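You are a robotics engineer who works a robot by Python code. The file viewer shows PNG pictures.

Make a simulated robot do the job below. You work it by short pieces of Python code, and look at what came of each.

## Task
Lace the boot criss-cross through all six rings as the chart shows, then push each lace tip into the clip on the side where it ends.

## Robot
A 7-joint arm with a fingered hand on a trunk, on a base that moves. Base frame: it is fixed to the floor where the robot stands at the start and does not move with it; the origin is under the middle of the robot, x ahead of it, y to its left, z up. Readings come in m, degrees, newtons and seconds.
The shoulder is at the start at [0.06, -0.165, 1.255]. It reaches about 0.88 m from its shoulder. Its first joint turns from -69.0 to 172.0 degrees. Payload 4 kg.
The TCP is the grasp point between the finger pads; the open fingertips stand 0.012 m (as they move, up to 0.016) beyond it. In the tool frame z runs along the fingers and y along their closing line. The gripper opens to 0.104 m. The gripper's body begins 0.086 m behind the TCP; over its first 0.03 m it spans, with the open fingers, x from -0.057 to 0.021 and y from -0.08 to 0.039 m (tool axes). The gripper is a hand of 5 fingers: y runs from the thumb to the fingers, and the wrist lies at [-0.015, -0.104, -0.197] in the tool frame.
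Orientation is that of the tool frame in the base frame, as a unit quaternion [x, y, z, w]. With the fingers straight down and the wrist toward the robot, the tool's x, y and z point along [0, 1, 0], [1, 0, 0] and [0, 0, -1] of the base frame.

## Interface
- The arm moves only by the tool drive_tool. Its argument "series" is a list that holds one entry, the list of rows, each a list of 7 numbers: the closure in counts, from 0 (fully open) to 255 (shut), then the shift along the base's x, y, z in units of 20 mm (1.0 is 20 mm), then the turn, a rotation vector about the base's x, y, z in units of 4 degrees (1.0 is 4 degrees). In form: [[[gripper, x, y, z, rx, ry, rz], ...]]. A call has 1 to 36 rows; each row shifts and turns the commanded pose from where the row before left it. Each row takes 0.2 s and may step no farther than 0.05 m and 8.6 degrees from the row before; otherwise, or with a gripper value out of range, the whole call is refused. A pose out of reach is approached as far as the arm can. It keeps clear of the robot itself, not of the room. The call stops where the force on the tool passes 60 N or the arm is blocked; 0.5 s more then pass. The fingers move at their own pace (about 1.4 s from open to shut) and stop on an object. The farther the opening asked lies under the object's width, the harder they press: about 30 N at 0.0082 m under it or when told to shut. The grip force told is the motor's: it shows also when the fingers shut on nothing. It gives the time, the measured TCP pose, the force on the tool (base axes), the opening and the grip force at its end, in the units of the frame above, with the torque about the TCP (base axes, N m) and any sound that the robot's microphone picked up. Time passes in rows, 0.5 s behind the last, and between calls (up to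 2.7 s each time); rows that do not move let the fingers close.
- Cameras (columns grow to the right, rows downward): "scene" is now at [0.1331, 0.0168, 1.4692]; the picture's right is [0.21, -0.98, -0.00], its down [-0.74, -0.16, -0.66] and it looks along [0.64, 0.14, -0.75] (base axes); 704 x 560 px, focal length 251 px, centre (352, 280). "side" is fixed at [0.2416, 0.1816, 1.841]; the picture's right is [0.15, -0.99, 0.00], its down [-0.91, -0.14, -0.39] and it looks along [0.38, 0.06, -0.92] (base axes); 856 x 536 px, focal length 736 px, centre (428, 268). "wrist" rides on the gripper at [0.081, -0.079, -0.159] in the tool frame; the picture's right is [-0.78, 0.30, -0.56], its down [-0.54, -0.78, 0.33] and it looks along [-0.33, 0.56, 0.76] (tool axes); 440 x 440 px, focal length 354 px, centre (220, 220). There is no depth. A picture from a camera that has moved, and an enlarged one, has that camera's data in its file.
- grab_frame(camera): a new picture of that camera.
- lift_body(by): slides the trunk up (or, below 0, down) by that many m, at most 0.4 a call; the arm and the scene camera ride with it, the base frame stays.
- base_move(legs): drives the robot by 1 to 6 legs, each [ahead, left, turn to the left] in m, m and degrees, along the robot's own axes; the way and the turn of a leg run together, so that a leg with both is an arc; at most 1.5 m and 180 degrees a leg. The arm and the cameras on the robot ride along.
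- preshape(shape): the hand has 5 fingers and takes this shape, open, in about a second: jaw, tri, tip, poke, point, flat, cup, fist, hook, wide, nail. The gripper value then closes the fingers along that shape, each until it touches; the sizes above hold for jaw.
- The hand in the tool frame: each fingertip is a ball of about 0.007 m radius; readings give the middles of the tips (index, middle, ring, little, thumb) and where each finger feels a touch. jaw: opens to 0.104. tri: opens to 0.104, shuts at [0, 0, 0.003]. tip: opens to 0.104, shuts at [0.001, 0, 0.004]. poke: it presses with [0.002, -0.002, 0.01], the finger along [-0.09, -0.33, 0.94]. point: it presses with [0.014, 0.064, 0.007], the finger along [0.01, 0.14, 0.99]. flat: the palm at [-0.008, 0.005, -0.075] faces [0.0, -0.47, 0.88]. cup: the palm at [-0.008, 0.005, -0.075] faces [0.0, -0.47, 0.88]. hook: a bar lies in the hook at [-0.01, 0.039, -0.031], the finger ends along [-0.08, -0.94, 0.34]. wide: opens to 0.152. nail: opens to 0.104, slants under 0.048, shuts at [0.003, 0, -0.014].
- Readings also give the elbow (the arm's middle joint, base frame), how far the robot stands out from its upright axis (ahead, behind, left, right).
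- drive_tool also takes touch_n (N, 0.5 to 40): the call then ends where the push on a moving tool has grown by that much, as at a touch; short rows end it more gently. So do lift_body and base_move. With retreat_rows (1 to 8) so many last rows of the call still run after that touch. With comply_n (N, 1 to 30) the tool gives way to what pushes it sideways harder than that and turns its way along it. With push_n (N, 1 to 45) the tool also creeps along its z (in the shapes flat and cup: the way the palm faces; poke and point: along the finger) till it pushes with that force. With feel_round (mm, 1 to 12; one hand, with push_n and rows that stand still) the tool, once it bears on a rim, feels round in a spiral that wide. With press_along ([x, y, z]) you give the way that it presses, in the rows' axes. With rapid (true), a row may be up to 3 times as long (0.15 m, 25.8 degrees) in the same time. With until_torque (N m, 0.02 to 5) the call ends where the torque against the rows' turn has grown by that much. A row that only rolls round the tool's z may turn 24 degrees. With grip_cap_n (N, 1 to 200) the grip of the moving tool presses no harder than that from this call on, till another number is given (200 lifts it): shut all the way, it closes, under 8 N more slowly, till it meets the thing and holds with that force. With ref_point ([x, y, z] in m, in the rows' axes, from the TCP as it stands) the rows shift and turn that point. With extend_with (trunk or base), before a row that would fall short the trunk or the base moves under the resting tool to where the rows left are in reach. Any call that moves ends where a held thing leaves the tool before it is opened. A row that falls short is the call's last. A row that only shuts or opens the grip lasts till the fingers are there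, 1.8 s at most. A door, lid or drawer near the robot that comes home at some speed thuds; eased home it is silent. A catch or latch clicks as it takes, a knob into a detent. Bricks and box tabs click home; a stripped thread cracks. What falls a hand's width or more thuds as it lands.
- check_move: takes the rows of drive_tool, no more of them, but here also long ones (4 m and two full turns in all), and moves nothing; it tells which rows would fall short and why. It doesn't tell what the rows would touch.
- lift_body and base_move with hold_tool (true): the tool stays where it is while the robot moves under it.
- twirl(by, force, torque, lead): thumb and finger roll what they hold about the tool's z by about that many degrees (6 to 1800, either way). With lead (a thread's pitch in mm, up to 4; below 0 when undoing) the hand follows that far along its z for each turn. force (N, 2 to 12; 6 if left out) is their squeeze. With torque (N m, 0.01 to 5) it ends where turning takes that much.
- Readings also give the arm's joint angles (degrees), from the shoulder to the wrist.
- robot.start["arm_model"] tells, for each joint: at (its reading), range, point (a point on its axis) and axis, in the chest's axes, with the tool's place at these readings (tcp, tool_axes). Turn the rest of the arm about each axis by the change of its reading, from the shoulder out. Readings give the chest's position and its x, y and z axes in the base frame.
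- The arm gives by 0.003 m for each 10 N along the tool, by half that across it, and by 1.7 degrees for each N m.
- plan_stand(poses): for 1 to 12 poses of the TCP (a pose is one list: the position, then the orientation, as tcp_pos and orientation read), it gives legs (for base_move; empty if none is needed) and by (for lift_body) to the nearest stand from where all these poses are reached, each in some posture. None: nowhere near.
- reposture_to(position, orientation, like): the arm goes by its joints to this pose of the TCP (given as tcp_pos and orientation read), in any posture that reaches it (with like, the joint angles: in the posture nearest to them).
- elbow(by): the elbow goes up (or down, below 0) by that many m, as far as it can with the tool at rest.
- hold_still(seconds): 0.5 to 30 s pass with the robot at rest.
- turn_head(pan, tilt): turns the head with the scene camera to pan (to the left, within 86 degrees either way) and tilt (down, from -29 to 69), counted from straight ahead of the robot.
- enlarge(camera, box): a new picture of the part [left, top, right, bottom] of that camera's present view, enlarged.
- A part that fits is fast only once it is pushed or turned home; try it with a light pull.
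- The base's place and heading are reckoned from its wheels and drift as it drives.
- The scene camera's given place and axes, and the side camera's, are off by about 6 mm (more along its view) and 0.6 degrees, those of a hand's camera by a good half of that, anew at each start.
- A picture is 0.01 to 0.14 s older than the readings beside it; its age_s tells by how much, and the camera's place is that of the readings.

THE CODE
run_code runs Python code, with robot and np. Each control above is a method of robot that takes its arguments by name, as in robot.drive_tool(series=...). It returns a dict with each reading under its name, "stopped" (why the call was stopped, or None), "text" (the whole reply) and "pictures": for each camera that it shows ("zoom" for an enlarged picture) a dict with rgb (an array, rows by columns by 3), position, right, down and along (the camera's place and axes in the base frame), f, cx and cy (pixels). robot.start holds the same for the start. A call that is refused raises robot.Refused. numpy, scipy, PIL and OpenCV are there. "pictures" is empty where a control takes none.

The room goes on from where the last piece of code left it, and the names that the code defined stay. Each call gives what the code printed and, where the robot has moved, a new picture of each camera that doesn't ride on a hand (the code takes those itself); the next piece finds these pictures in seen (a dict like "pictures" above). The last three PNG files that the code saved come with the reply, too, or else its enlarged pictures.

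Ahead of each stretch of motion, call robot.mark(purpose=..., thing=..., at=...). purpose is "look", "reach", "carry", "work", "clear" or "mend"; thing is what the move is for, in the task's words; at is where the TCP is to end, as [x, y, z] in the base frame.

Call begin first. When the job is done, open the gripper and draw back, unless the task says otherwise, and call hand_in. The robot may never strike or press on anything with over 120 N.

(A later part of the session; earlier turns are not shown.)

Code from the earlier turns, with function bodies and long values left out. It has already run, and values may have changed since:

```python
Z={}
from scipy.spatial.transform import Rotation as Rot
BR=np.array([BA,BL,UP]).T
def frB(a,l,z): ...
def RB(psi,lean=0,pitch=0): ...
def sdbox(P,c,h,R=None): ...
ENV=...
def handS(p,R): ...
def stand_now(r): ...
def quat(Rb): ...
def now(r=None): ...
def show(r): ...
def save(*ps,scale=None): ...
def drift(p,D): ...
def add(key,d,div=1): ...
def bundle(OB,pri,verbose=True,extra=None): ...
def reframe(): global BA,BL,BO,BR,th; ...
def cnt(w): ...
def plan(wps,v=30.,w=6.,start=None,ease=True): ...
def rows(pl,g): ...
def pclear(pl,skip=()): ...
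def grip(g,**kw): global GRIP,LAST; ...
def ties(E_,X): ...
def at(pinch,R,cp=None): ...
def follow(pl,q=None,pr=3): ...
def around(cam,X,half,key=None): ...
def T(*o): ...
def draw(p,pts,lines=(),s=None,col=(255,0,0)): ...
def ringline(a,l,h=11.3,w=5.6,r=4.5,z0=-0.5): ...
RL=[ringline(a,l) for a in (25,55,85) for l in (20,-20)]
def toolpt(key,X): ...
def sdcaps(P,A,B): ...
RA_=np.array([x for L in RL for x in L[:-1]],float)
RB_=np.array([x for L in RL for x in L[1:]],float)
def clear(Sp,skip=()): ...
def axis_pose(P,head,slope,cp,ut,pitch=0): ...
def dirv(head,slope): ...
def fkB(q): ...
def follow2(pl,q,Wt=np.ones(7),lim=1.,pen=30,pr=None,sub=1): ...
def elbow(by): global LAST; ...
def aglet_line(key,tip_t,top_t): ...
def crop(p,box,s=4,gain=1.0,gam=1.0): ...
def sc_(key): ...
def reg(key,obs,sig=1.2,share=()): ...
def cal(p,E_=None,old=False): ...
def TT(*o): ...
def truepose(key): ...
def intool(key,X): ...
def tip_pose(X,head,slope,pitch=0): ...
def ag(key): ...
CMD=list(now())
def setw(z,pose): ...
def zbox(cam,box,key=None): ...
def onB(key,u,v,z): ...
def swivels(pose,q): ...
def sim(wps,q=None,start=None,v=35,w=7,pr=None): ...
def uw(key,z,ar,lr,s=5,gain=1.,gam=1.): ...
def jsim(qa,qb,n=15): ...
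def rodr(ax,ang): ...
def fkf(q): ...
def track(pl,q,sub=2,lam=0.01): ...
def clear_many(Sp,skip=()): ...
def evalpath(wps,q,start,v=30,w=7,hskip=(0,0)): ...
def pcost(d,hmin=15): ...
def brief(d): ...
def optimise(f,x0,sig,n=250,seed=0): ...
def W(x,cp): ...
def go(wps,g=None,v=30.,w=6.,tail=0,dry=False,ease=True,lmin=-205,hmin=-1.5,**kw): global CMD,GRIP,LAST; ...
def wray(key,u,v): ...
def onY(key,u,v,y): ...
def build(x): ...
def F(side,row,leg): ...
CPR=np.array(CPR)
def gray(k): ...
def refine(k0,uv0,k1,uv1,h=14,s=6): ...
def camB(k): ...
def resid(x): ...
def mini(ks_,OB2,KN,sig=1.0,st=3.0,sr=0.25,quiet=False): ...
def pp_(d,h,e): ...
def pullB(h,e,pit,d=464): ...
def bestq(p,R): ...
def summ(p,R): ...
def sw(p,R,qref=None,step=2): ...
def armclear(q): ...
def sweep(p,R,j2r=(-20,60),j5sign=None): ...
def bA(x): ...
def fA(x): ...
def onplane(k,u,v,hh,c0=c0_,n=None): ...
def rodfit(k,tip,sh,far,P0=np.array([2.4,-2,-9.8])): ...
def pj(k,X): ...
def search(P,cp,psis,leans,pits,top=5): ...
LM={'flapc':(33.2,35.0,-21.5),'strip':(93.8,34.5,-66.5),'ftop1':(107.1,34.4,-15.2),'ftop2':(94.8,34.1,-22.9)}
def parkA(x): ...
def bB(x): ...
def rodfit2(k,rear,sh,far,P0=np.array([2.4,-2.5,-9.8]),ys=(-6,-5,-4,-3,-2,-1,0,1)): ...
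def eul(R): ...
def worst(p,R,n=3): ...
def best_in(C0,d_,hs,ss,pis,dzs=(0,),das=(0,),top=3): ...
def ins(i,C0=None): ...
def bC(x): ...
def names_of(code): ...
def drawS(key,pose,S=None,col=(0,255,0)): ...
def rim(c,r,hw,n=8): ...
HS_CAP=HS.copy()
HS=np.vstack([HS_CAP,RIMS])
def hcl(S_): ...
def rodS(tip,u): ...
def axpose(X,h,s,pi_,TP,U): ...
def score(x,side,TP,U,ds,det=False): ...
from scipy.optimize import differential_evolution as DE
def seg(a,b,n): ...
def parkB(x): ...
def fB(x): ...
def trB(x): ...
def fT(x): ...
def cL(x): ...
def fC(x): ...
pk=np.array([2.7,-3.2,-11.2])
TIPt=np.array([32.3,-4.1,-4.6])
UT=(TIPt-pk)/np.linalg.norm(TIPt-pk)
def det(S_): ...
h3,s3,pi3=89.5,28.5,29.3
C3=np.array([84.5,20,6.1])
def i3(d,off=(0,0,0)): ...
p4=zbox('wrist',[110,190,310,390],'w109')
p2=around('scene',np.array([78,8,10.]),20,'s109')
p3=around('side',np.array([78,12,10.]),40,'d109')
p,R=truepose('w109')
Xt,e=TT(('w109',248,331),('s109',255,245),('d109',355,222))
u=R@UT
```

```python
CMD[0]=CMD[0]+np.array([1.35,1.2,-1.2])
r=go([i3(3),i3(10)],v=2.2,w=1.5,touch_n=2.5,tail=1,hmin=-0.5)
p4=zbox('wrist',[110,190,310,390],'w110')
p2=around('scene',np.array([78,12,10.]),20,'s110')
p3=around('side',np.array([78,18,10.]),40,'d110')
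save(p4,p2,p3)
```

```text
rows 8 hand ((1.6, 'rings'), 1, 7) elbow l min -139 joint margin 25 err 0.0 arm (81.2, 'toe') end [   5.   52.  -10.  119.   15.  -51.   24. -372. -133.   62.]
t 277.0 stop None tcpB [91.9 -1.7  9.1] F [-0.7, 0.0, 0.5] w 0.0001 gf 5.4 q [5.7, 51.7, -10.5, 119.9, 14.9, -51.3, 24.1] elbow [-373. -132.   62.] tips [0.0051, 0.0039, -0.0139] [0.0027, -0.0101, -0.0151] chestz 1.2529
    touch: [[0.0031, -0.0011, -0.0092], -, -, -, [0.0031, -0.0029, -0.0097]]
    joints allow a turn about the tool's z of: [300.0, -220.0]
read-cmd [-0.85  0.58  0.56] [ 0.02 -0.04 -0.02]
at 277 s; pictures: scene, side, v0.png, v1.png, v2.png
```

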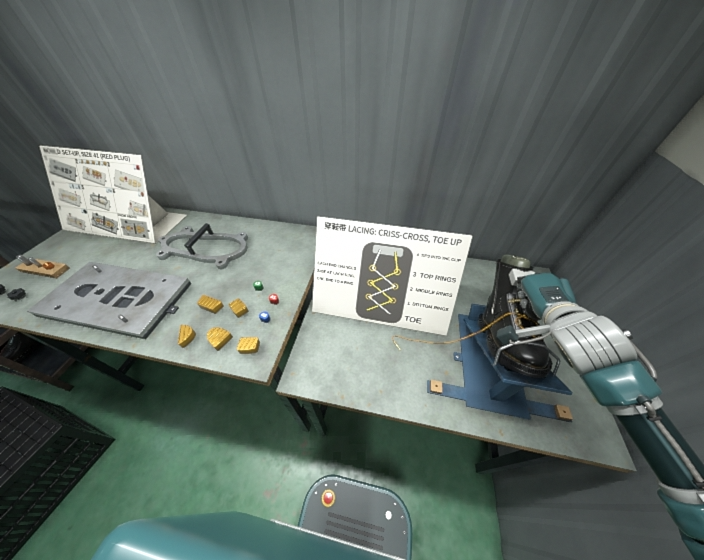

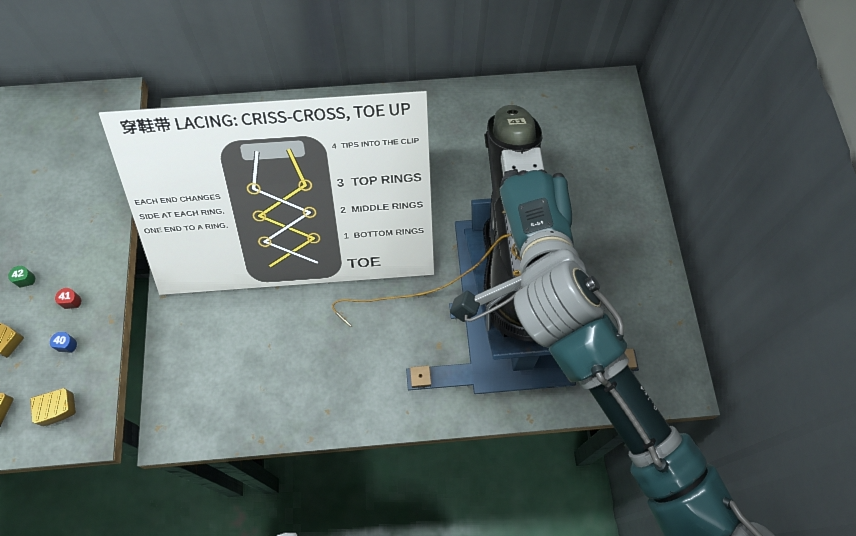

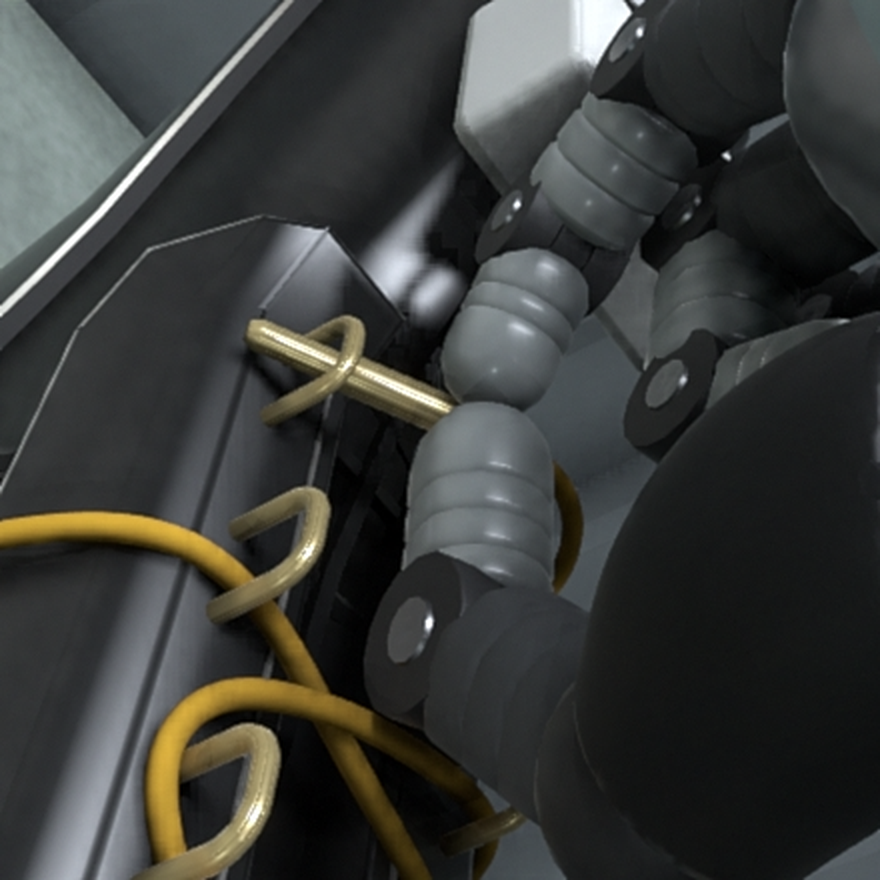

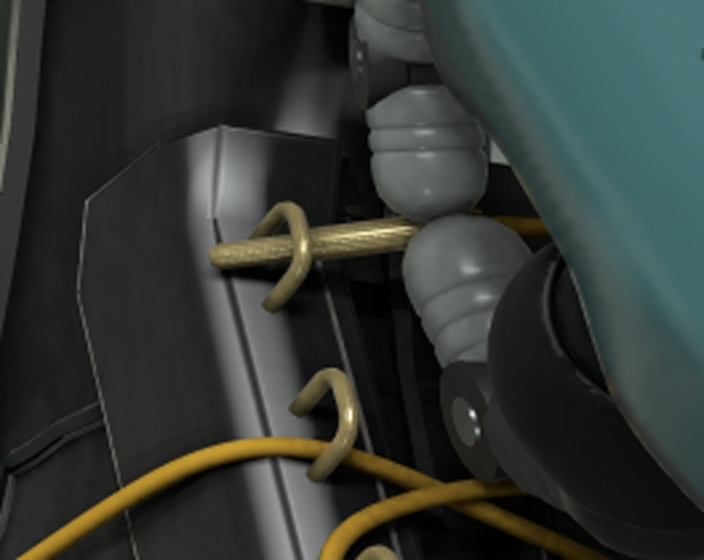

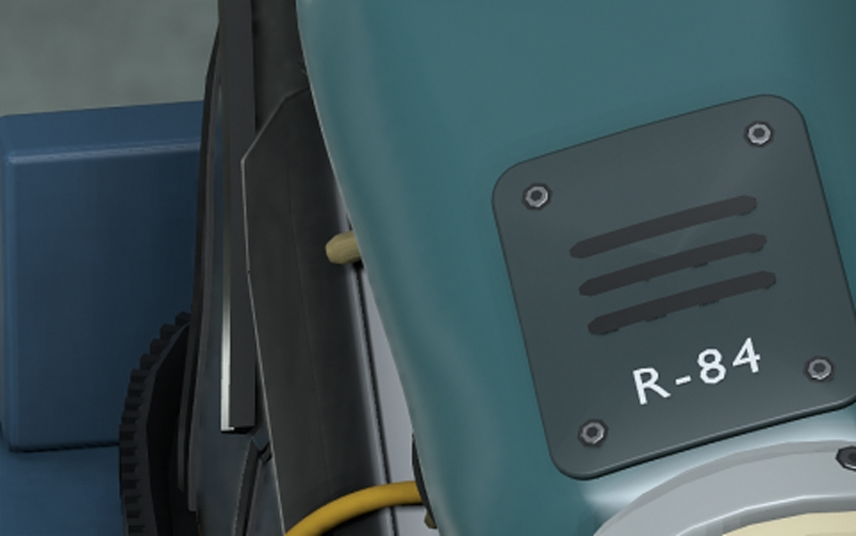

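```python
reg('w110',[(F('L',3,'f'),(269,418)),(F('L',2,'f'),(215,612)),(F('L',2,'b'),(237,529)),(F('R',2,'f'),(448,846)),((106.3,24.9,7.6),(328,229)),((94.6,25.1,0.1),(262,309))],sig=2)
reg('s110',[(F('L',3,'f'),(271,306)),(F('L',2,'f'),(315,476)),(F('L',2,'b'),(297,410)),((106.3,24.9,7.6),(222,126)),((94.6,25.1,0.1),(214,218))],sig=4)
Z['d110']['dl']=Z['d109']['dl']
Xt,e=TT(('w110',248,331),('s110',208,258),('d110',326,251));print(Xt,e,intool('w110',Xt))
Xt2,e=TT(('w110',248,331),('s110',208,258));print(Xt2,e,intool('w110',Xt2))
p,R=truepose('w110');print(p+R@TIPt, CMD[0]+CMD[1]@TIPt);u=R@UT
for X in (Xt,Xt2,p+R@TIPt): print('at ring plane',X+u*(20-X[1])/u[1])
print(det(handS(p,R)))
```

```text
w110 shift [ 0.77 -0.43  0.4 ] res [-2.2 -1.2  0.1  0.8 -0.7  3.2 -2.1 -1.3  1.2  0.1  4.3 -2.1]
s110 shift [-0.16  1.23 -0.09] res [-1.1  0.5 -0.1 -0.7  0.7  0.9  0.6  0.  -0.2 -0.7]
[85.2 28.3  1.6] [0.0003, 0.0001, 0.0003] [32.2903 -4.3032 -4.5459]
[85.1 28.2  1.6] [0.0002, 0.0002] [32.2021 -4.4105 -4.5723]
[85.3508 28.3616  1.7334] [84.5767 28.7878  1.3284]
at ring plane [85.1276 20.      6.1067]
at ring plane [85.0284 20.      6.0524]
at ring plane [85.2778 20.      6.2735]
{'clip': 2.0, 'rings': 5.8}
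at 277 s; pictures: none, as the robot has not moved
```

```python
CMD[0]=CMD[0]+np.array([0.6,-0.45,0.3])
r=go([i3(19.3,(0.1,0,0))],v=2.0,w=1.5,touch_n=2.5,tail=1,hmin=-0.5)
p4=zbox('wrist',[110,190,310,390],'w111')
p2=around('scene',np.array([78,15,10.]),20,'s111')
save(p4,p2)
```

```text
rows 8 hand ((1.3, 'clip'), 6, 7) elbow l min -133 joint margin 24 err 0.0 arm (76.6, 'toe') end [   6.   51.  -11.  120.   14.  -51.   24. -370. -128.   55.]
t 279.1 stop None tcpB [90.4  7.8  4.8] F [-0.3, -0.6, 0.0] w 0.0001 gf 3.0 q [5.7, 50.3, -11.3, 120.3, 13.2, -52.0, 24.3] elbow [-374. -128.   54.] tips [0.0039, 0.0038, -0.0132] [0.0027, -0.0101, -0.0151] chestz 1.2529
    touch: [[0.0017, 0.0001, -0.0083], -, -, -, [0.0016, -0.0053, -0.0082]]
    joints allow a turn about the tool's z of: [240.0, -250.0]
read-cmd [-2.54  1.87  0.7 ] [ 0.02 -0.04 -0.02]
at 279 s; pictures: scene, side, v0.png, v1.png
```

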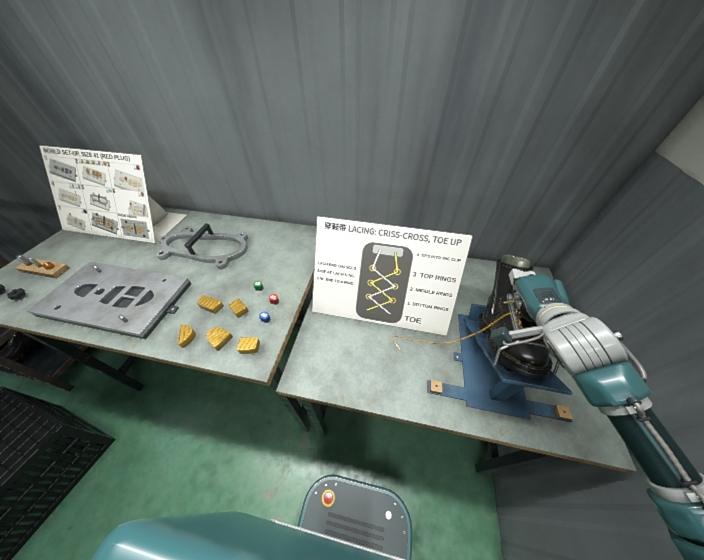

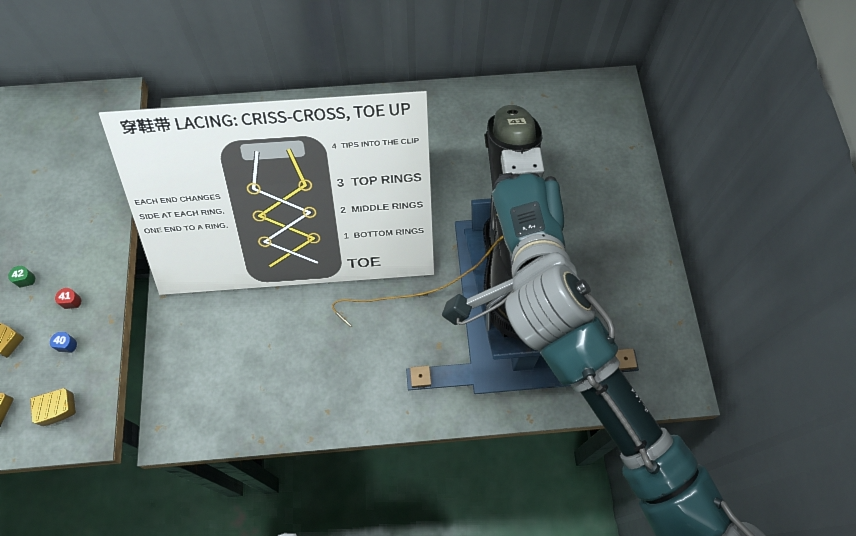

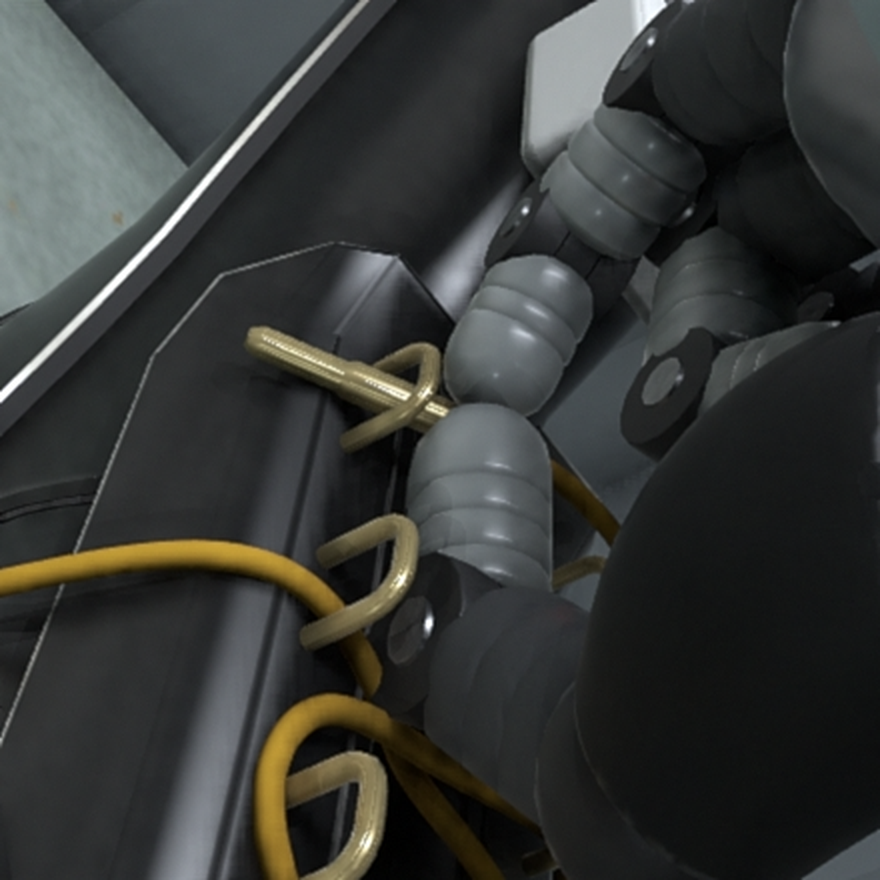

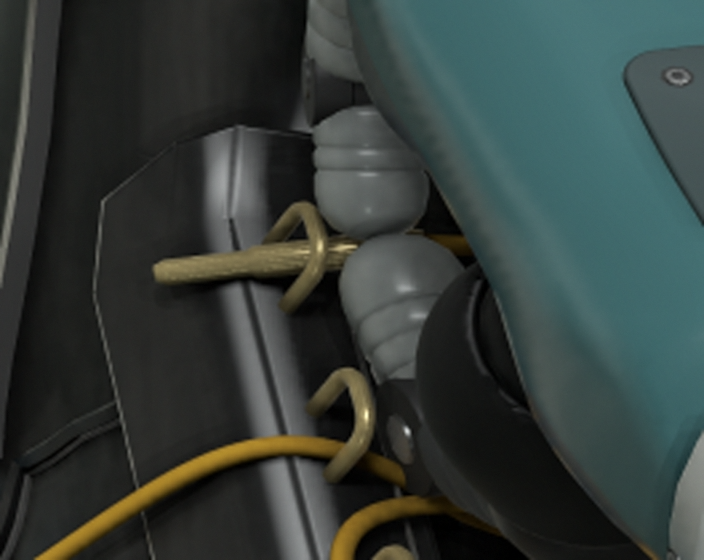

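```python
def onX(k,u,v,x):
    o,d=wray(k,u,v);return np.round(o+d*(x-o[0])/d[0],1)
print('open11',onX('w91',527,8,12),onX('w91',421,148,11.2),onX('w91',281,600,8.9))
print('shut  ',onX('w92',508,42,12),onX('w92',392,196,11.2),onX('w92',297,568,8.9))
reg('w111',[(F('L',3,'f'),(346,443)),(F('L',2,'f'),(308,637)),(F('L',2,'b'),(324,556)),((106.3,24.9,7.6),(399,256)),((94.6,25.1,0.1),(336,335))],sig=2)
reg('s111',[(F('L',3,'f'),(287,306)),(F('L',2,'f'),(331,476)),(F('L',2,'b'),(313,410)),((106.3,24.9,7.6),(238,126)),((94.6,25.1,0.1),(230,218))],sig=4)
print(TT(('w111',246,338),('s111',153,272)));p,R=truepose('w111');print(p+R@TIPt,p+R@pk,det(handS(p,R)))
```

```text
open11 [ 12.   43.3 -39.7] [ 11.2  27.2 -22.6] [  8.9 -35.  -22.1]
shut   [ 12.   38.3 -37.7] [ 11.2  20.3 -19.2] [  8.9 -31.4 -23.3]
w111 shift [-1.74  0.61  0.82] res [-1.2 -0.6 -0.5  0.3 -1.2  1.4 -0.5  0.2  3.8 -1.5]
s111 shift [-0.07  1.18 -0.26] res [-1.1  0.5 -0.1 -0.7  0.7  0.9  0.6  0.1 -0.2 -0.7]
(array([86.4, 34.9, -5.4]), [0.0001, 0.0001])
[83.0035 37.569  -2.294 ] [82.7709 10.9065 12.1831] {'clip': 3.3, 'flapL': 2.4, 'rings': 1.6}
at 279 s; pictures: none, as the robot has not moved
```

```python
HS_SHUT=HS.copy()
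def openS(f):
    S=HS_SHUT.copy();P=S[:,:3]
    K=np.array([[3.7,6,-13.7],[3.5,20.4,-18.6],[4,37.6,-37.2],[7,29,-78]]);D=np.array([[0,8.5,-1],[0,6.9,-3.4],[0,5,-2],[0,0,0]])
    K2=np.array([[2.6,-9.4,-14.3],[0.6,-32,-24.1],[-1,-44,-53]]);D2=np.array([[0,-4,0],[0,-3.6,1.2],[0,-1,0]])
    for i in range(len(S)):
        if P[i,1]>3 and P[i,0]>-4.5 and P[i,2]>-79:
            w=1/(np.linalg.norm(K-P[i],axis=1)+.5)**3;S[i,:3]+=f*(w@D)/w.sum()
        elif P[i,1]<-8 and P[i,2]>-56:
            w=1/(np.linalg.norm(K2-P[i],axis=1)+.5)**3;S[i,:3]+=f*(w@D2)/w.sum()
    return S
HO=openS(1.0)
def hS(S,p,R): return np.c_[S[:,:3]@R.T+p,S[:,3]]
for nm,sg in (('L',1),('R',-1)):
    Rs_=Rot.from_euler('x',-55*sg,degrees=True).as_matrix()
    ENV['side'+nm]=(np.array([55,29.9*sg,-7.1])+Rs_@np.array([0,0,-3.]),np.array([52,8.7,3.]),Rs_)
    ENV['rside'+nm]=(np.array([104,27.6*sg,3.5])+Rs_@np.array([0,0,-3.]),np.array([3,5,3.]),Rs_)
print(sdbox(np.array([[60,25,0.],[60,34.8,-14.2]]),*ENV['sideL']),sdbox(np.array([[60,-25,0.],[60,-34.8,-14.2]]),*ENV['sideR']))
ENV['boot']=(np.array([45,0,-55]),np.array([65,38,40]),None)
NEAR=('clip','shaft','rampL','rampR','flapL','flapR','boot','sideL','sideR','rsideL','rsideR')
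def det(S_):
    o={k:round((sdbox(S_[:,:3],*ENV[k])-S_[:,3]).min(),1) for k in NEAR}
    o['rings']=round((sdcaps(S_[:,:3],RA_,RB_).min(1)-S_[:,3]-1.1).min(),1);return {k:float(v) for k,v in o.items() if v<5}
out=[]
for l_ in (31,33):
  out=[]
  for psi in range(-20,26,5):
    for ln in (0,5,10,15,20):
        for pi_ in (0,5,10,15,20,25):
            p,R=at((85,l_,0.8),RB(psi,ln,pi_),CPR);out.append((round(min(hcl(hS(HO,p,R)),hcl(hS(HS_SHUT,p,R))),1),psi,ln,pi_))
  out.sort(key=lambda t:-t[0]);print(l_,out[:12])
  print([o for o in out if o[2]<=10][:6],[o for o in out if o[2]<=5][:4])
```

```text
[ 0.0585 -0.0585] [ 0.0585 -0.0585]
31 [(np.float64(0.0), -15, 20, 25), (np.float64(-0.1), -10, 20, 20), (np.float64(-0.2), -10, 15, 20), (np.float64(-0.2), -10, 20, 25), (np.float64(-0.6), -5, 20, 20), (np.float64(-0.8), -10, 15, 25), (np.float64(-0.8), 0, 20, 15), (np.float64(-0.9), -5, 10, 15), (np.float64(-1.0), -15, 20, 20), (np.float64(-1.0), 0, 15, 15), (np.float64(-1.2), -5, 15, 15), (np.float64(-1.6), -5, 15, 20)]
[(np.float64(-0.9), -5, 10, 15), (np.float64(-1.7), 0, 10, 15), (np.float64(-1.8), -10, 10, 25), (np.float64(-2.0), -5, 5, 15), (np.float64(-2.1), -10, 10, 20), (np.float64(-2.5), -5, 10, 20)] [(np.float64(-2.0), -5, 5, 15), (np.float64(-2.6), 0, 5, 15), (np.float64(-2.8), -10, 5, 25), (np.float64(-3.4), -20, 0, 25)]
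33 [(np.float64(1.6), -15, 20, 25), (np.float64(1.4), -10, 20, 25), (np.float64(1.3), -10, 15, 20), (np.float64(1.1), -10, 20, 20), (np.float64(1.0), -5, 20, 20), (np.float64(0.8), -10, 15, 25), (np.float64(0.1), -5, 15, 20), (np.float64(-0.1), -15, 15, 25), (np.float64(-0.1), -10, 10, 20), (np.float64(-0.2), -15, 20, 20), (np.float64(-0.2), -10, 10, 25), (np.float64(-0.4), 0, 20, 15)]
[(np.float64(-0.1), -10, 10, 20), (np.float64(-0.2), -10, 10, 25), (np.float64(-0.5), -5, 5, 15), (np.float64(-0.9), -5, 10, 15), (np.float64(-0.9), -5, 10, 20), (np.float64(-1.2), -10, 10, 15)] [(np.float64(-0.5), -5, 5, 15), (np.float64(-1.6), -10, 5, 25), (np.float64(-1.9), -5, 5, 20), (np.float64(-2.2), 0, 5, 15)]
at 279 s; pictures: none, as the robot has not moved
```

```python
CMD[0]=CMD[0]+Z['w111']['dl']*0.7
pc,Rc=CMD;P0=pc+Rc@pk
robot.mark(purpose="reach", thing="lace tip outside the left top ring", at=[float(x) for x in frB(88,30,-8)])
for off,f in (((-1.5,-0.3,0.8),0.6),((-3,-1,5),0.6),((-4,0,14),.7)):
    print(off,det(hS(openS(f),pc+np.array(off),Rc)))
sh=BR@np.array([-1.5,-0.3,0.8])/20
LAST=robot.drive_tool(series=[[[cnt(6.5),*(sh*0.5),0,0,0],[cnt(6.5),*(sh*0.5),0,0,0],[cnt(6.5),0,0,0,0,0,0]]]);GRIP=cnt(6.5);show(LAST)
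CMD[0]=pc+np.array([-1.5,-0.3,0.8])
p4=zbox('wrist',[110,190,310,390],'w112')
p2=around('scene',np.array([78,15,10.]),20,'s112')
save(p4,p2)
```

```text
(-1.5, -0.3, 0.8) {'clip': 2.8, 'flapL': 1.4, 'rings': 4.2}
(-3, -1, 5) {}
(-4, 0, 14) {}
t 280.5 stop None tcpB [89.1  6.7  4.5] F [0.7, 0.3, -1.0] w 0.0071 gf 0.0 q [5.6, 50.4, -11.2, 120.5, 13.2, -52.1, 24.3] elbow [-374. -128.   54.] tips [0.004, 0.011, -0.014] [0.0036, -0.0111, -0.0149] chestz 1.2529
    joints allow a turn about the tool's z of: [240.0, -250.0]
at 281 s; pictures: scene, side, v0.png, v1.png
```

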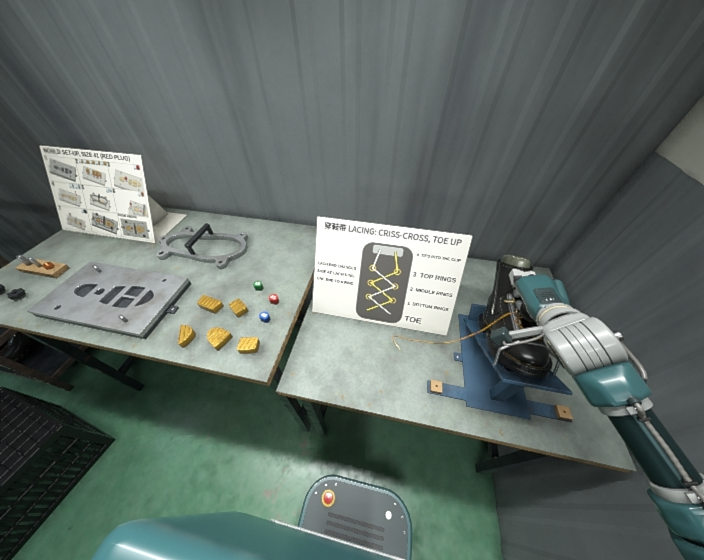

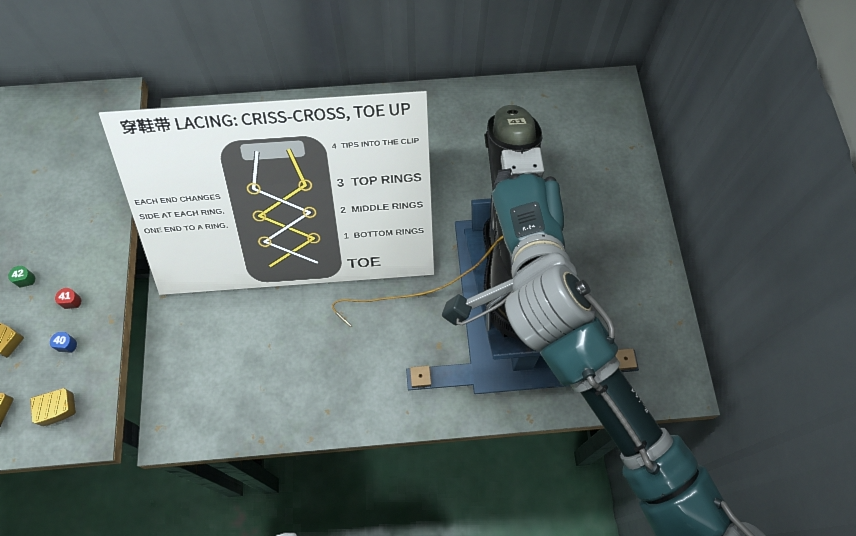

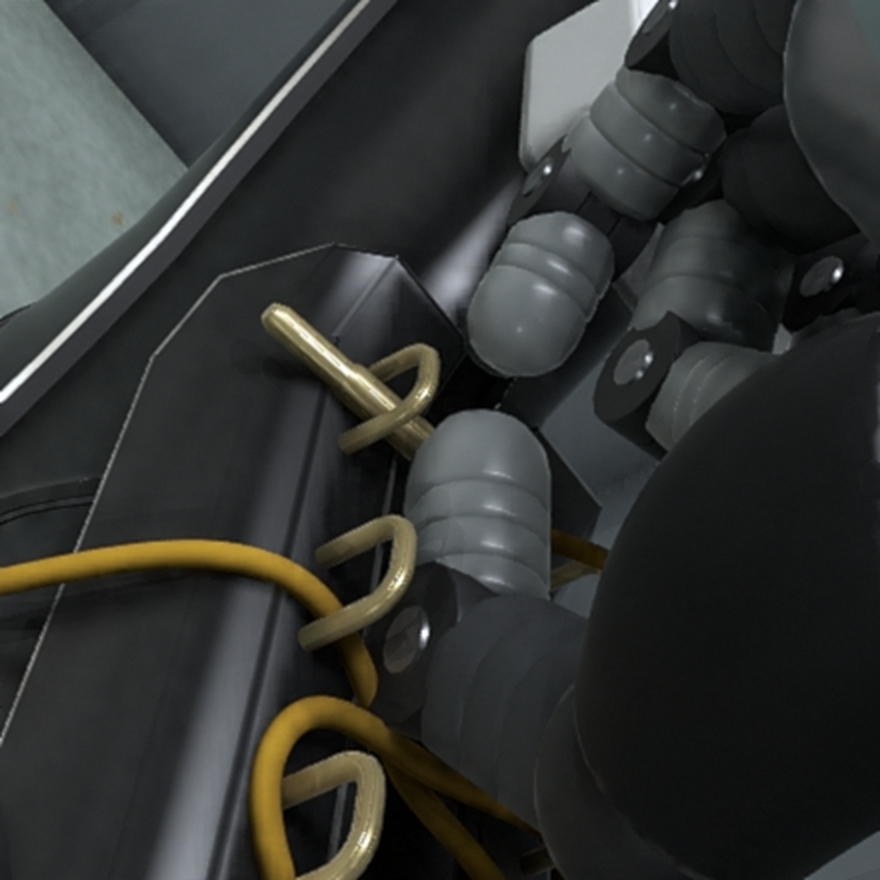

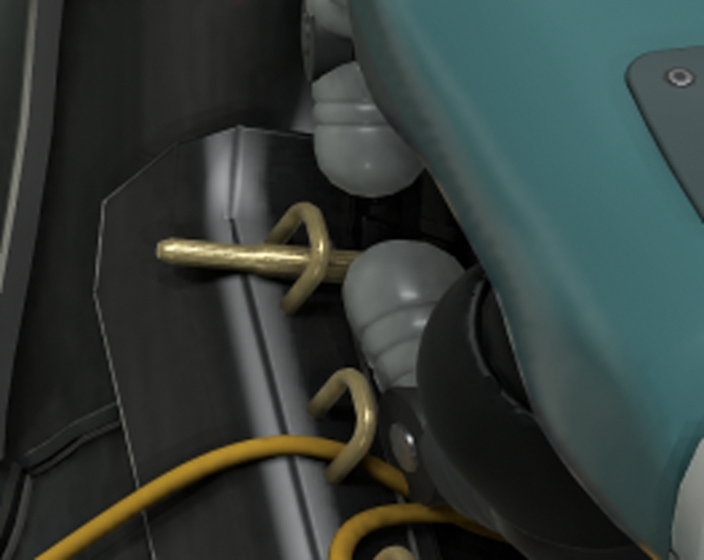

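```python
reg('w112',[(F('L',3,'f'),(344,445)),(F('L',2,'f'),(306,639)),(F('L',2,'b'),(323,557)),((106.3,24.9,7.6),(397,257)),((94.6,25.1,0.1),(335,336))],sig=2)
Z['s112']['dl']=Z['s111']['dl']
print(TT(('w112',267,309),('s112',156,249)))
for z in (1.2,1.8,2.5): print(z,onB('w112',267,309,z),onB('s112',156,249,z),onB('w112',420,443,z),onB('s112',345,265,z))
def sc_out(x,P,f=0.75,det_=False):
    p,R=at(P,RB(*x[:3]),CPR+np.array([0,x[3],0]));a=hS(openS_(f),p,R);p2,R2=at(P,R,CPR);b=hS(HS_SHUT,p,R)
    if det_: return det(a),det(b)
    return -min(hcl(a),hcl(b))+0.02*max(0,x[1]-10)
import functools
openS_=functools.lru_cache(None)(openS)
for l_ in (31.5,32.5,33.5):
    P=np.array([85,l_,1.3]);so=DE(sc_out,[(-25,25),(-5,22),(0,30),(-0.01,0.01)],args=(P,),seed=1,popsize=6,maxiter=25,tol=0.02,polish=False)
    print(l_,np.round(so.x,1),round(so.fun,2),sc_out(so.x,P,det_=True))
```

```text
w112 shift [ 0.62  0.78 -0.05] res [-0.8 -1.2 -0.2 -0.7 -1.9  1.6 -0.1  1.1  3.3 -0.8]
(array([87. , 36.7, -0.7]), [0.0, 0.0])
1.2 [83.7 38.2  1.2] [85.3 37.8  1.2] [90.5  8.2  1.2] [87.7 11.1  1.2]
1.8 [82.7 38.6  1.8] [84.8 38.2  1.8] [89.4  8.9  1.8] [87.2 11.5  1.8]
2.5 [81.5 39.2  2.5] [84.2 38.6  2.5] [88.1  9.7  2.5] [86.6 11.9  2.5]
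31.5 [-20.9  20.5  29.9  -0. ] -1.47 ({'clip': 1.7, 'rampL': 3.5, 'flapL': 4.1, 'boot': 4.8, 'sideL': 1.7, 'rsideL': 1.9, 'rings': 3.6}, {'clip': 3.7, 'rampL': 3.9, 'flapL': 3.2, 'sideL': 1.8, 'rsideL': 2.6, 'rings': 3.5})
32.5 [-20.7  19.3  30.    0. ] -2.21 ({'clip': 2.4, 'rampL': 4.0, 'sideL': 2.4, 'rsideL': 2.5, 'rings': 4.4}, {'clip': 4.4, 'rampL': 4.6, 'flapL': 4.0, 'sideL': 2.5, 'rsideL': 3.2, 'rings': 4.4})
33.5 [-19.6  21.9  29.9  -0. ] -2.93 ({'clip': 3.3, 'rampL': 4.6, 'sideL': 3.2, 'rsideL': 3.2}, {'flapL': 4.8, 'sideL': 3.3, 'rsideL': 4.0})
at 281 s; pictures: none, as the robot has not moved
```

```python
ncap=len(HS_CAP)
for P in ([86,32.3,0.8],):
  for x in ([-5,10,15],[-5,14,17],[-8,12,20],[-10,14,21],[-12,16,22],[-10,10,22],[-14,12,25],[-15,18,25],[-8,5,20],[0,14,12]):
    p,R=at(P,RB(*x),CPR);a=hS(openS_(0.7),p,R);b=hS(HS_SHUT,p,R)
    f=lambda d:{k:v for k,v in d.items() if v<2.5}
    print(x,'open',f(det(a)),'caps',f(det(a[:ncap])),'shut',f(det(b)))
```

```text
[-5, 10, 15] open {'clip': 1.5, 'shaft': -0.6, 'rampL': 2.0, 'flapL': 0.7, 'sideL': 0.6, 'rsideL': 0.7} caps {'clip': 1.8, 'shaft': -0.6, 'rampL': 2.0, 'flapL': 1.4, 'sideL': 0.8, 'rsideL': 0.7} shut {'clip': 1.8, 'rampL': 1.3, 'flapL': 1.4, 'sideL': 1.1, 'rsideL': 1.3}
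[-5, 14, 17] open {'shaft': 0.5, 'flapL': 1.2, 'sideL': 0.7, 'rsideL': 1.1} caps {'shaft': 0.5, 'flapL': 1.6, 'sideL': 0.8, 'rsideL': 1.1} shut {'flapL': 1.6, 'sideL': 1.1, 'rsideL': 2.0}
[-8, 12, 20] open {'clip': 1.4, 'shaft': 2.4, 'flapL': 2.0, 'sideL': 0.8, 'rsideL': 1.2} caps {'clip': 1.5, 'flapL': 2.0, 'sideL': 0.8, 'rsideL': 1.2} shut {'clip': 1.5, 'flapL': 1.8, 'sideL': 1.1, 'rsideL': 1.9}
[-10, 14, 21] open {'clip': 1.1, 'sideL': 1.2, 'rsideL': 1.1} caps {'clip': 1.4, 'sideL': 1.2, 'rsideL': 1.1} shut {'clip': 1.3, 'flapL': 2.2, 'sideL': 1.4, 'rsideL': 1.8}
[-12, 16, 22] open {'clip': 1.0, 'rampL': 2.4, 'sideL': 1.4, 'rsideL': 1.1} caps {'clip': 1.4, 'rampL': 2.4, 'sideL': 1.4, 'rsideL': 1.1} shut {'clip': 1.1, 'sideL': 1.6, 'rsideL': 1.7}
[-10, 10, 22] open {'clip': -0.4, 'flapL': 2.2, 'sideL': 0.7, 'rsideL': 1.2} caps {'clip': -0.3, 'flapL': 2.2, 'sideL': 0.8, 'rsideL': 1.2} shut {'clip': -0.2, 'flapL': 1.9, 'sideL': 1.1, 'rsideL': 1.7}
[-14, 12, 25] open {'clip': -1.4, 'sideL': 1.2, 'rsideL': 1.3} caps {'clip': -0.3, 'sideL': 1.2, 'rsideL': 1.3} shut {'clip': 0.7, 'sideL': 1.4, 'rsideL': 1.9}
[-15, 18, 25] open {'clip': 0.6, 'sideL': 1.7, 'rsideL': 1.3} caps {'clip': 1.5, 'sideL': 1.7, 'rsideL': 1.3} shut {'clip': 1.3, 'sideL': 1.8, 'rsideL': 1.9}
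[-8, 5, 20] open {'clip': -1.9, 'rampL': 2.3, 'flapL': 1.4, 'sideL': -0.6, 'rsideL': 1.0} caps {'clip': -1.9, 'rampL': 2.3, 'flapL': 1.5, 'sideL': 0.5, 'rsideL': 1.0} shut {'clip': -1.4, 'flapL': 1.3, 'sideL': 0.1, 'rsideL': 1.4}
[0, 14, 12] open {'clip': -0.1, 'shaft': -2.2, 'flapL': 0.9, 'sideL': 0.6, 'rsideL': 1.2} caps {'clip': -0.1, 'shaft': -2.2, 'flapL': 0.9, 'sideL': 0.6, 'rsideL': 1.2} shut {'clip': -0.1, 'shaft': 0.9, 'rampL': 1.4, 'flapL': 1.1, 'sideL': 0.9, 'rsideL': 1.7}
at 281 s; pictures: none, as the robot has not moved
```

```python
CMD[0]=CMD[0]+Z['w112']['dl']*0.8
pc,Rc=CMD;P0=pc+Rc@CPR;print(P0)
Ro=RB(-7,13,18.5)
wps=[at(P0+[-2.5,-0.5,9],Rc,CPR),at((79,17,28),RB(1,16,25),CPR),at((81,33,23),RB(-4,14,21),CPR),at((85,36,8),Ro,CPR)]
pl=plan(wps,7,4,start=tuple(CMD));print([round(hcl(hS(openS_(0.7),p,R)),1) for p,R in zip(pl[0],pl[1])])
HS=openS(0.7)
r=go(wps,g=cnt(8),v=7,w=4,tail=1,hmin=1)
p4=zbox('wrist',[130,190,350,410],'w113')
p2=around('scene',np.array([78,20,5.]),24,'s113')
save(p4,p2)
```

```text
[84.2626 11.5623 12.8651]
[np.float64(3.8), np.float64(6.2), np.float64(6.3), np.float64(6.1), np.float64(6.3), np.float64(6.3), np.float64(7.8), np.float64(8.0), np.float64(6.1), np.float64(3.7), np.float64(2.4)]
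rows 12 hand ((2.4, 'shaft'), 10, 11) elbow l min -131 joint margin 20 err 0.1 arm (70.9, 'toe') end [  16.   38.  -17.  120.    3.  -79.   32. -315.  -72.   15.]
t 283.5 stop None tcpB [87.8 31.8 -0.2] F [-1.2, 0.0, 0.2] w 0.0084 gf 0.0 q [17.4, 37.7, -18.0, 120.2, 3.2, -80.5, 32.0] elbow [-313.  -72.   18.] tips [0.0036, 0.0121, -0.0143] [0.0032, -0.0127, -0.015] chestz 1.2526
    touch: [-, [-0.0071, 0.0366, -0.0275], -, -, -]
    joints allow a turn about the tool's z of: [150.0, -240.0]
read-cmd [-0.83  1.53  0.4 ] [-0.26  0.27  0.13]
at 284 s; pictures: scene, side, v0.png, v1.png
```

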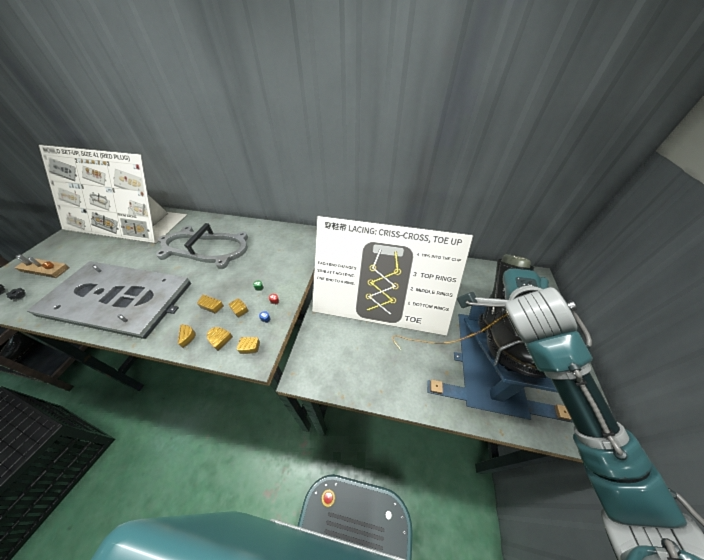

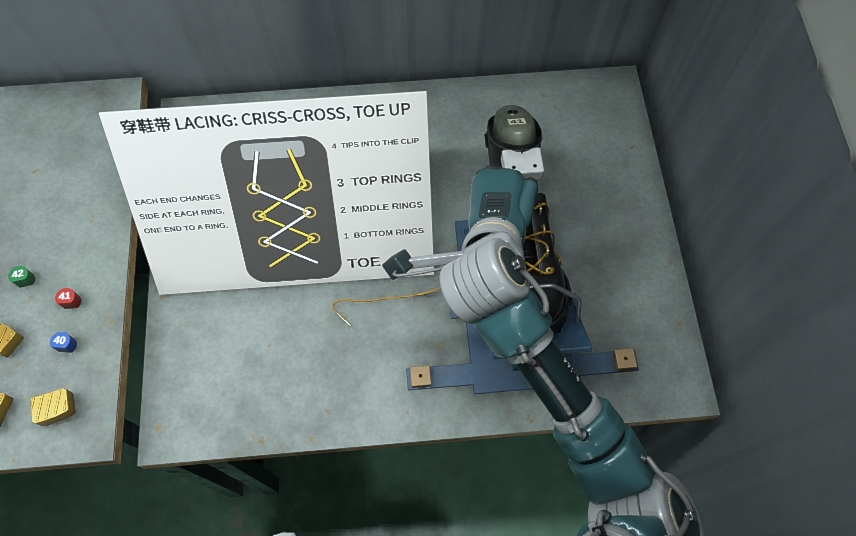

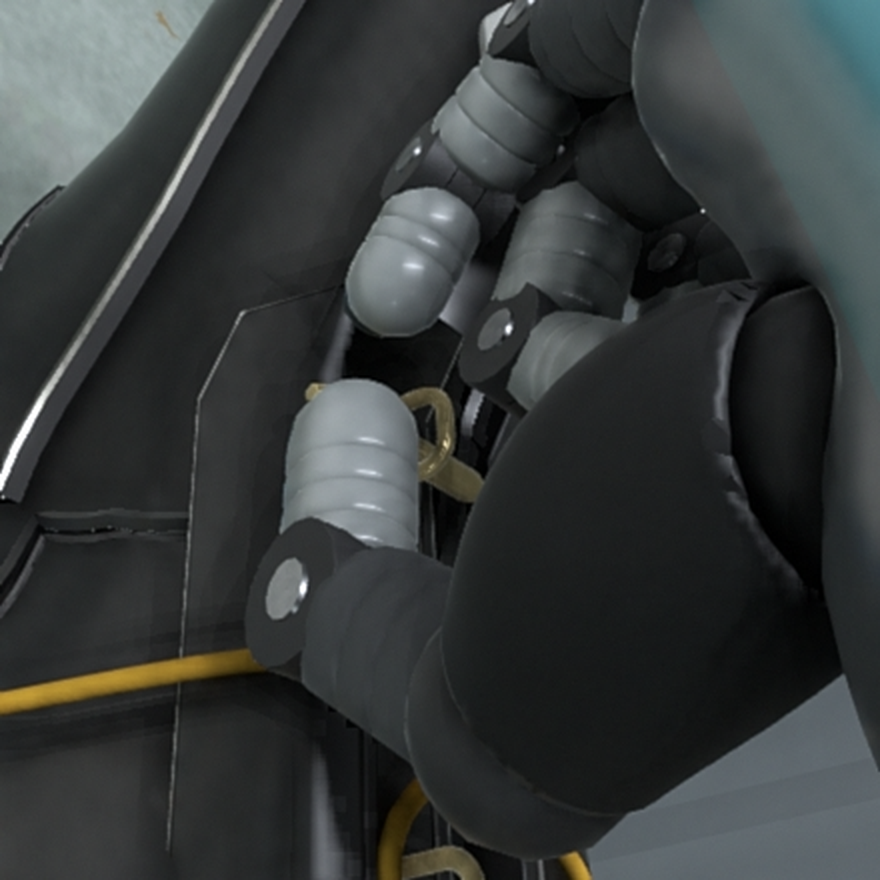

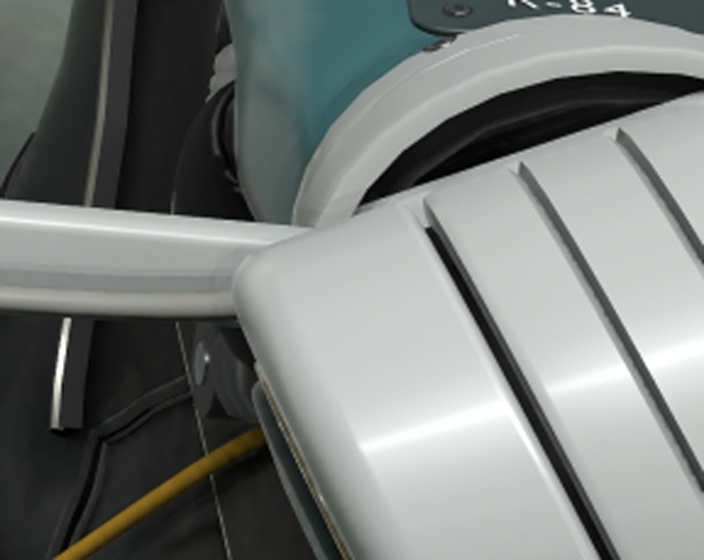

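```python
print(LAST['text'])
zbox('wrist',[150,230,310,390],'w114')
print(LM)
save(Z['w114'],draw(Z['w113'],[(106.5,34.8,-14.2),(107.3,30.2,.9)],RL),around('side',np.array([78,-10,10.]),60,'d114'))
```

```text
time_s: 283.5
tcp_pos: [0.6893, 0.1559, 0.982]
orientation: [0.661, 0.725, 0.043, 0.19]
contact_force: [-1.2, 0.0, 0.2]
moment: [0.01, -0.06, -0.03]
width: 0.0084
grasp_force: 0.0
shape: nail
fingertips: [[0.0036, 0.0121, -0.0143], [-0.0087, -0.0043, -0.047], [-0.0249, -0.0071, -0.055], [-0.0363, -0.0082, -0.0627], [0.0032, -0.0127, -0.015]]
touch: [-, [-0.0071, 0.0366, -0.0275], -, -, -]
joint angles: [17.4, 37.7, -18.0, 120.2, 3.2, -80.5, 32.0]
elbow: [0.3267, -0.043, 1.0004]
joints allow a turn about the tool's z of: [150.0, -240.0]
trunk travel left (down, up): [-0.749, 0.161]
robot x, y, heading: [0.0812, 0.2789, 13.3]
stands out: [0.606, 0.24, 0.24, 0.449]
chest position: [0.087, 0.2758, 1.2526]
chest axes: [[0.972, 0.2348, -0.0016], [-0.2348, 0.972, 0.0026], [0.0022, -0.0021, 1.0]]
head pan, tilt: [12.1, 48.8]
{'flapc': (33.2, 35.0, -21.5), 'strip': (93.8, 34.5, -66.5), 'ftop1': (107.1, 34.4, -15.2), 'ftop2': (94.8, 34.1, -22.9)}
at 284 s; pictures: v0.png, v1.png, v2.png
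```

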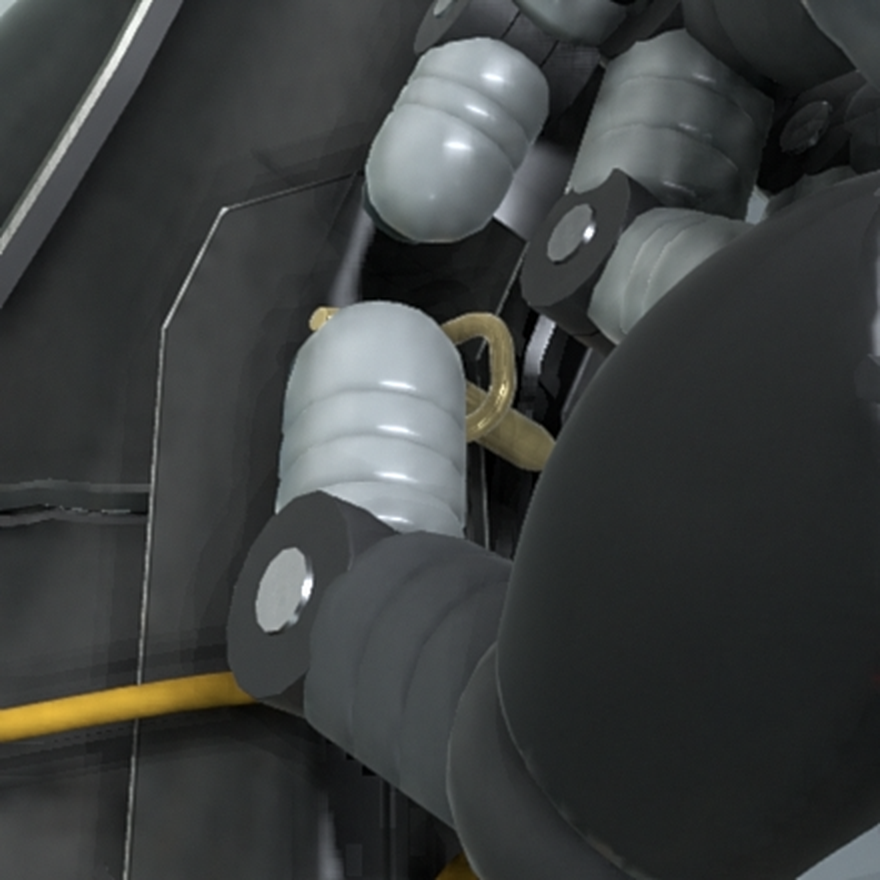

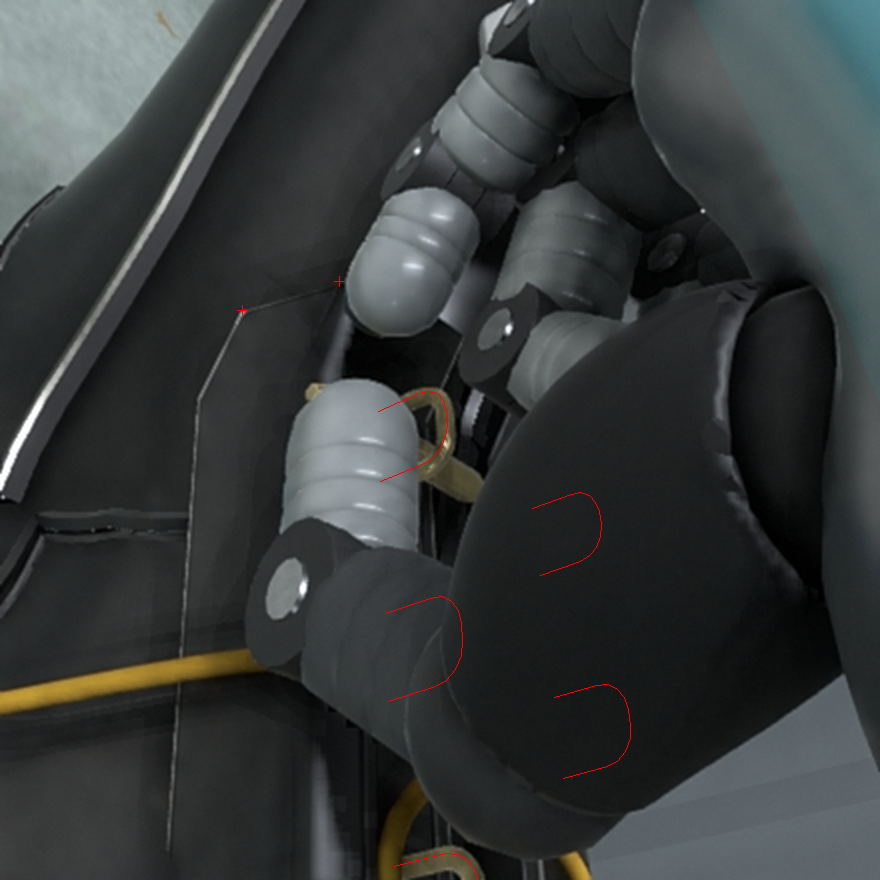

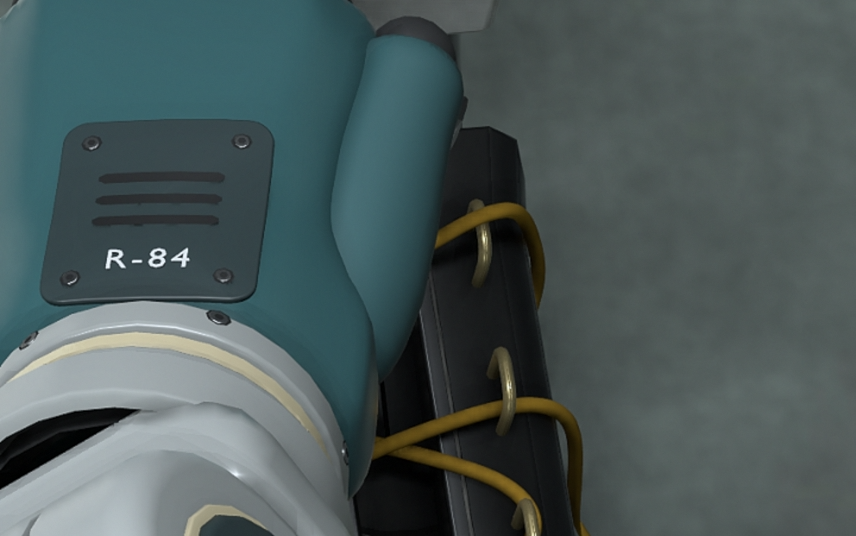

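```python
reg('w113',[(LM['ftop1'],(241,312)),(LM['ftop2'],(198,401)),(LM['flapc'],(168,849)),((107.3,30.2,.9),(341,286)),((89.3,20,10.2),(441,395)),((81,20,10.2),(444,452))],sig=2,share=('w114',))
p,R=truepose('w113');print('touch at',p+R@np.array([-7.1,36.6,-27.5]),'pocket',p+R@CPR)
print('mid pins open',onX('w113',562,150,-2.4),onX('w113',494,329,-1.3),'idx',onX('w113',517,12,12),onX('w113',410,156,11.2))
for z in (0,1,2): print(onB('w114',310,319,z),onB('w114',540,453,z))
print(TT(('w112',267,309),('s112',156,249),('w114',310,319)))
```

```text
w113 shift [0.01 0.37 0.33] res [-1.7  0.9  1.3  1.4  6.5  3.5 -1.9 -2.6 -3.   0.1 -2.4 -3.9]
touch at [114.0134  26.7435  38.2234] pocket [85.0054 36.3674  8.3347]
mid pins open [ -2.4  31.1 -35. ] [ -1.3   3.2 -32.8] idx [ 12.   43.7 -37.5] [ 11.2  26.7 -20.3]
[86.2 36.7  0. ] [87.1 -2.3  0. ]
[85.3 37.8  1. ] [86.2 -0.8  1. ]
[84.4 39.   2. ] [85.2  0.7  2. ]
(array([86.1, 37.1,  0.1]), [0.0002, 0.0002, 0.0002])
at 284 s; pictures: none, as the robot has not moved
```

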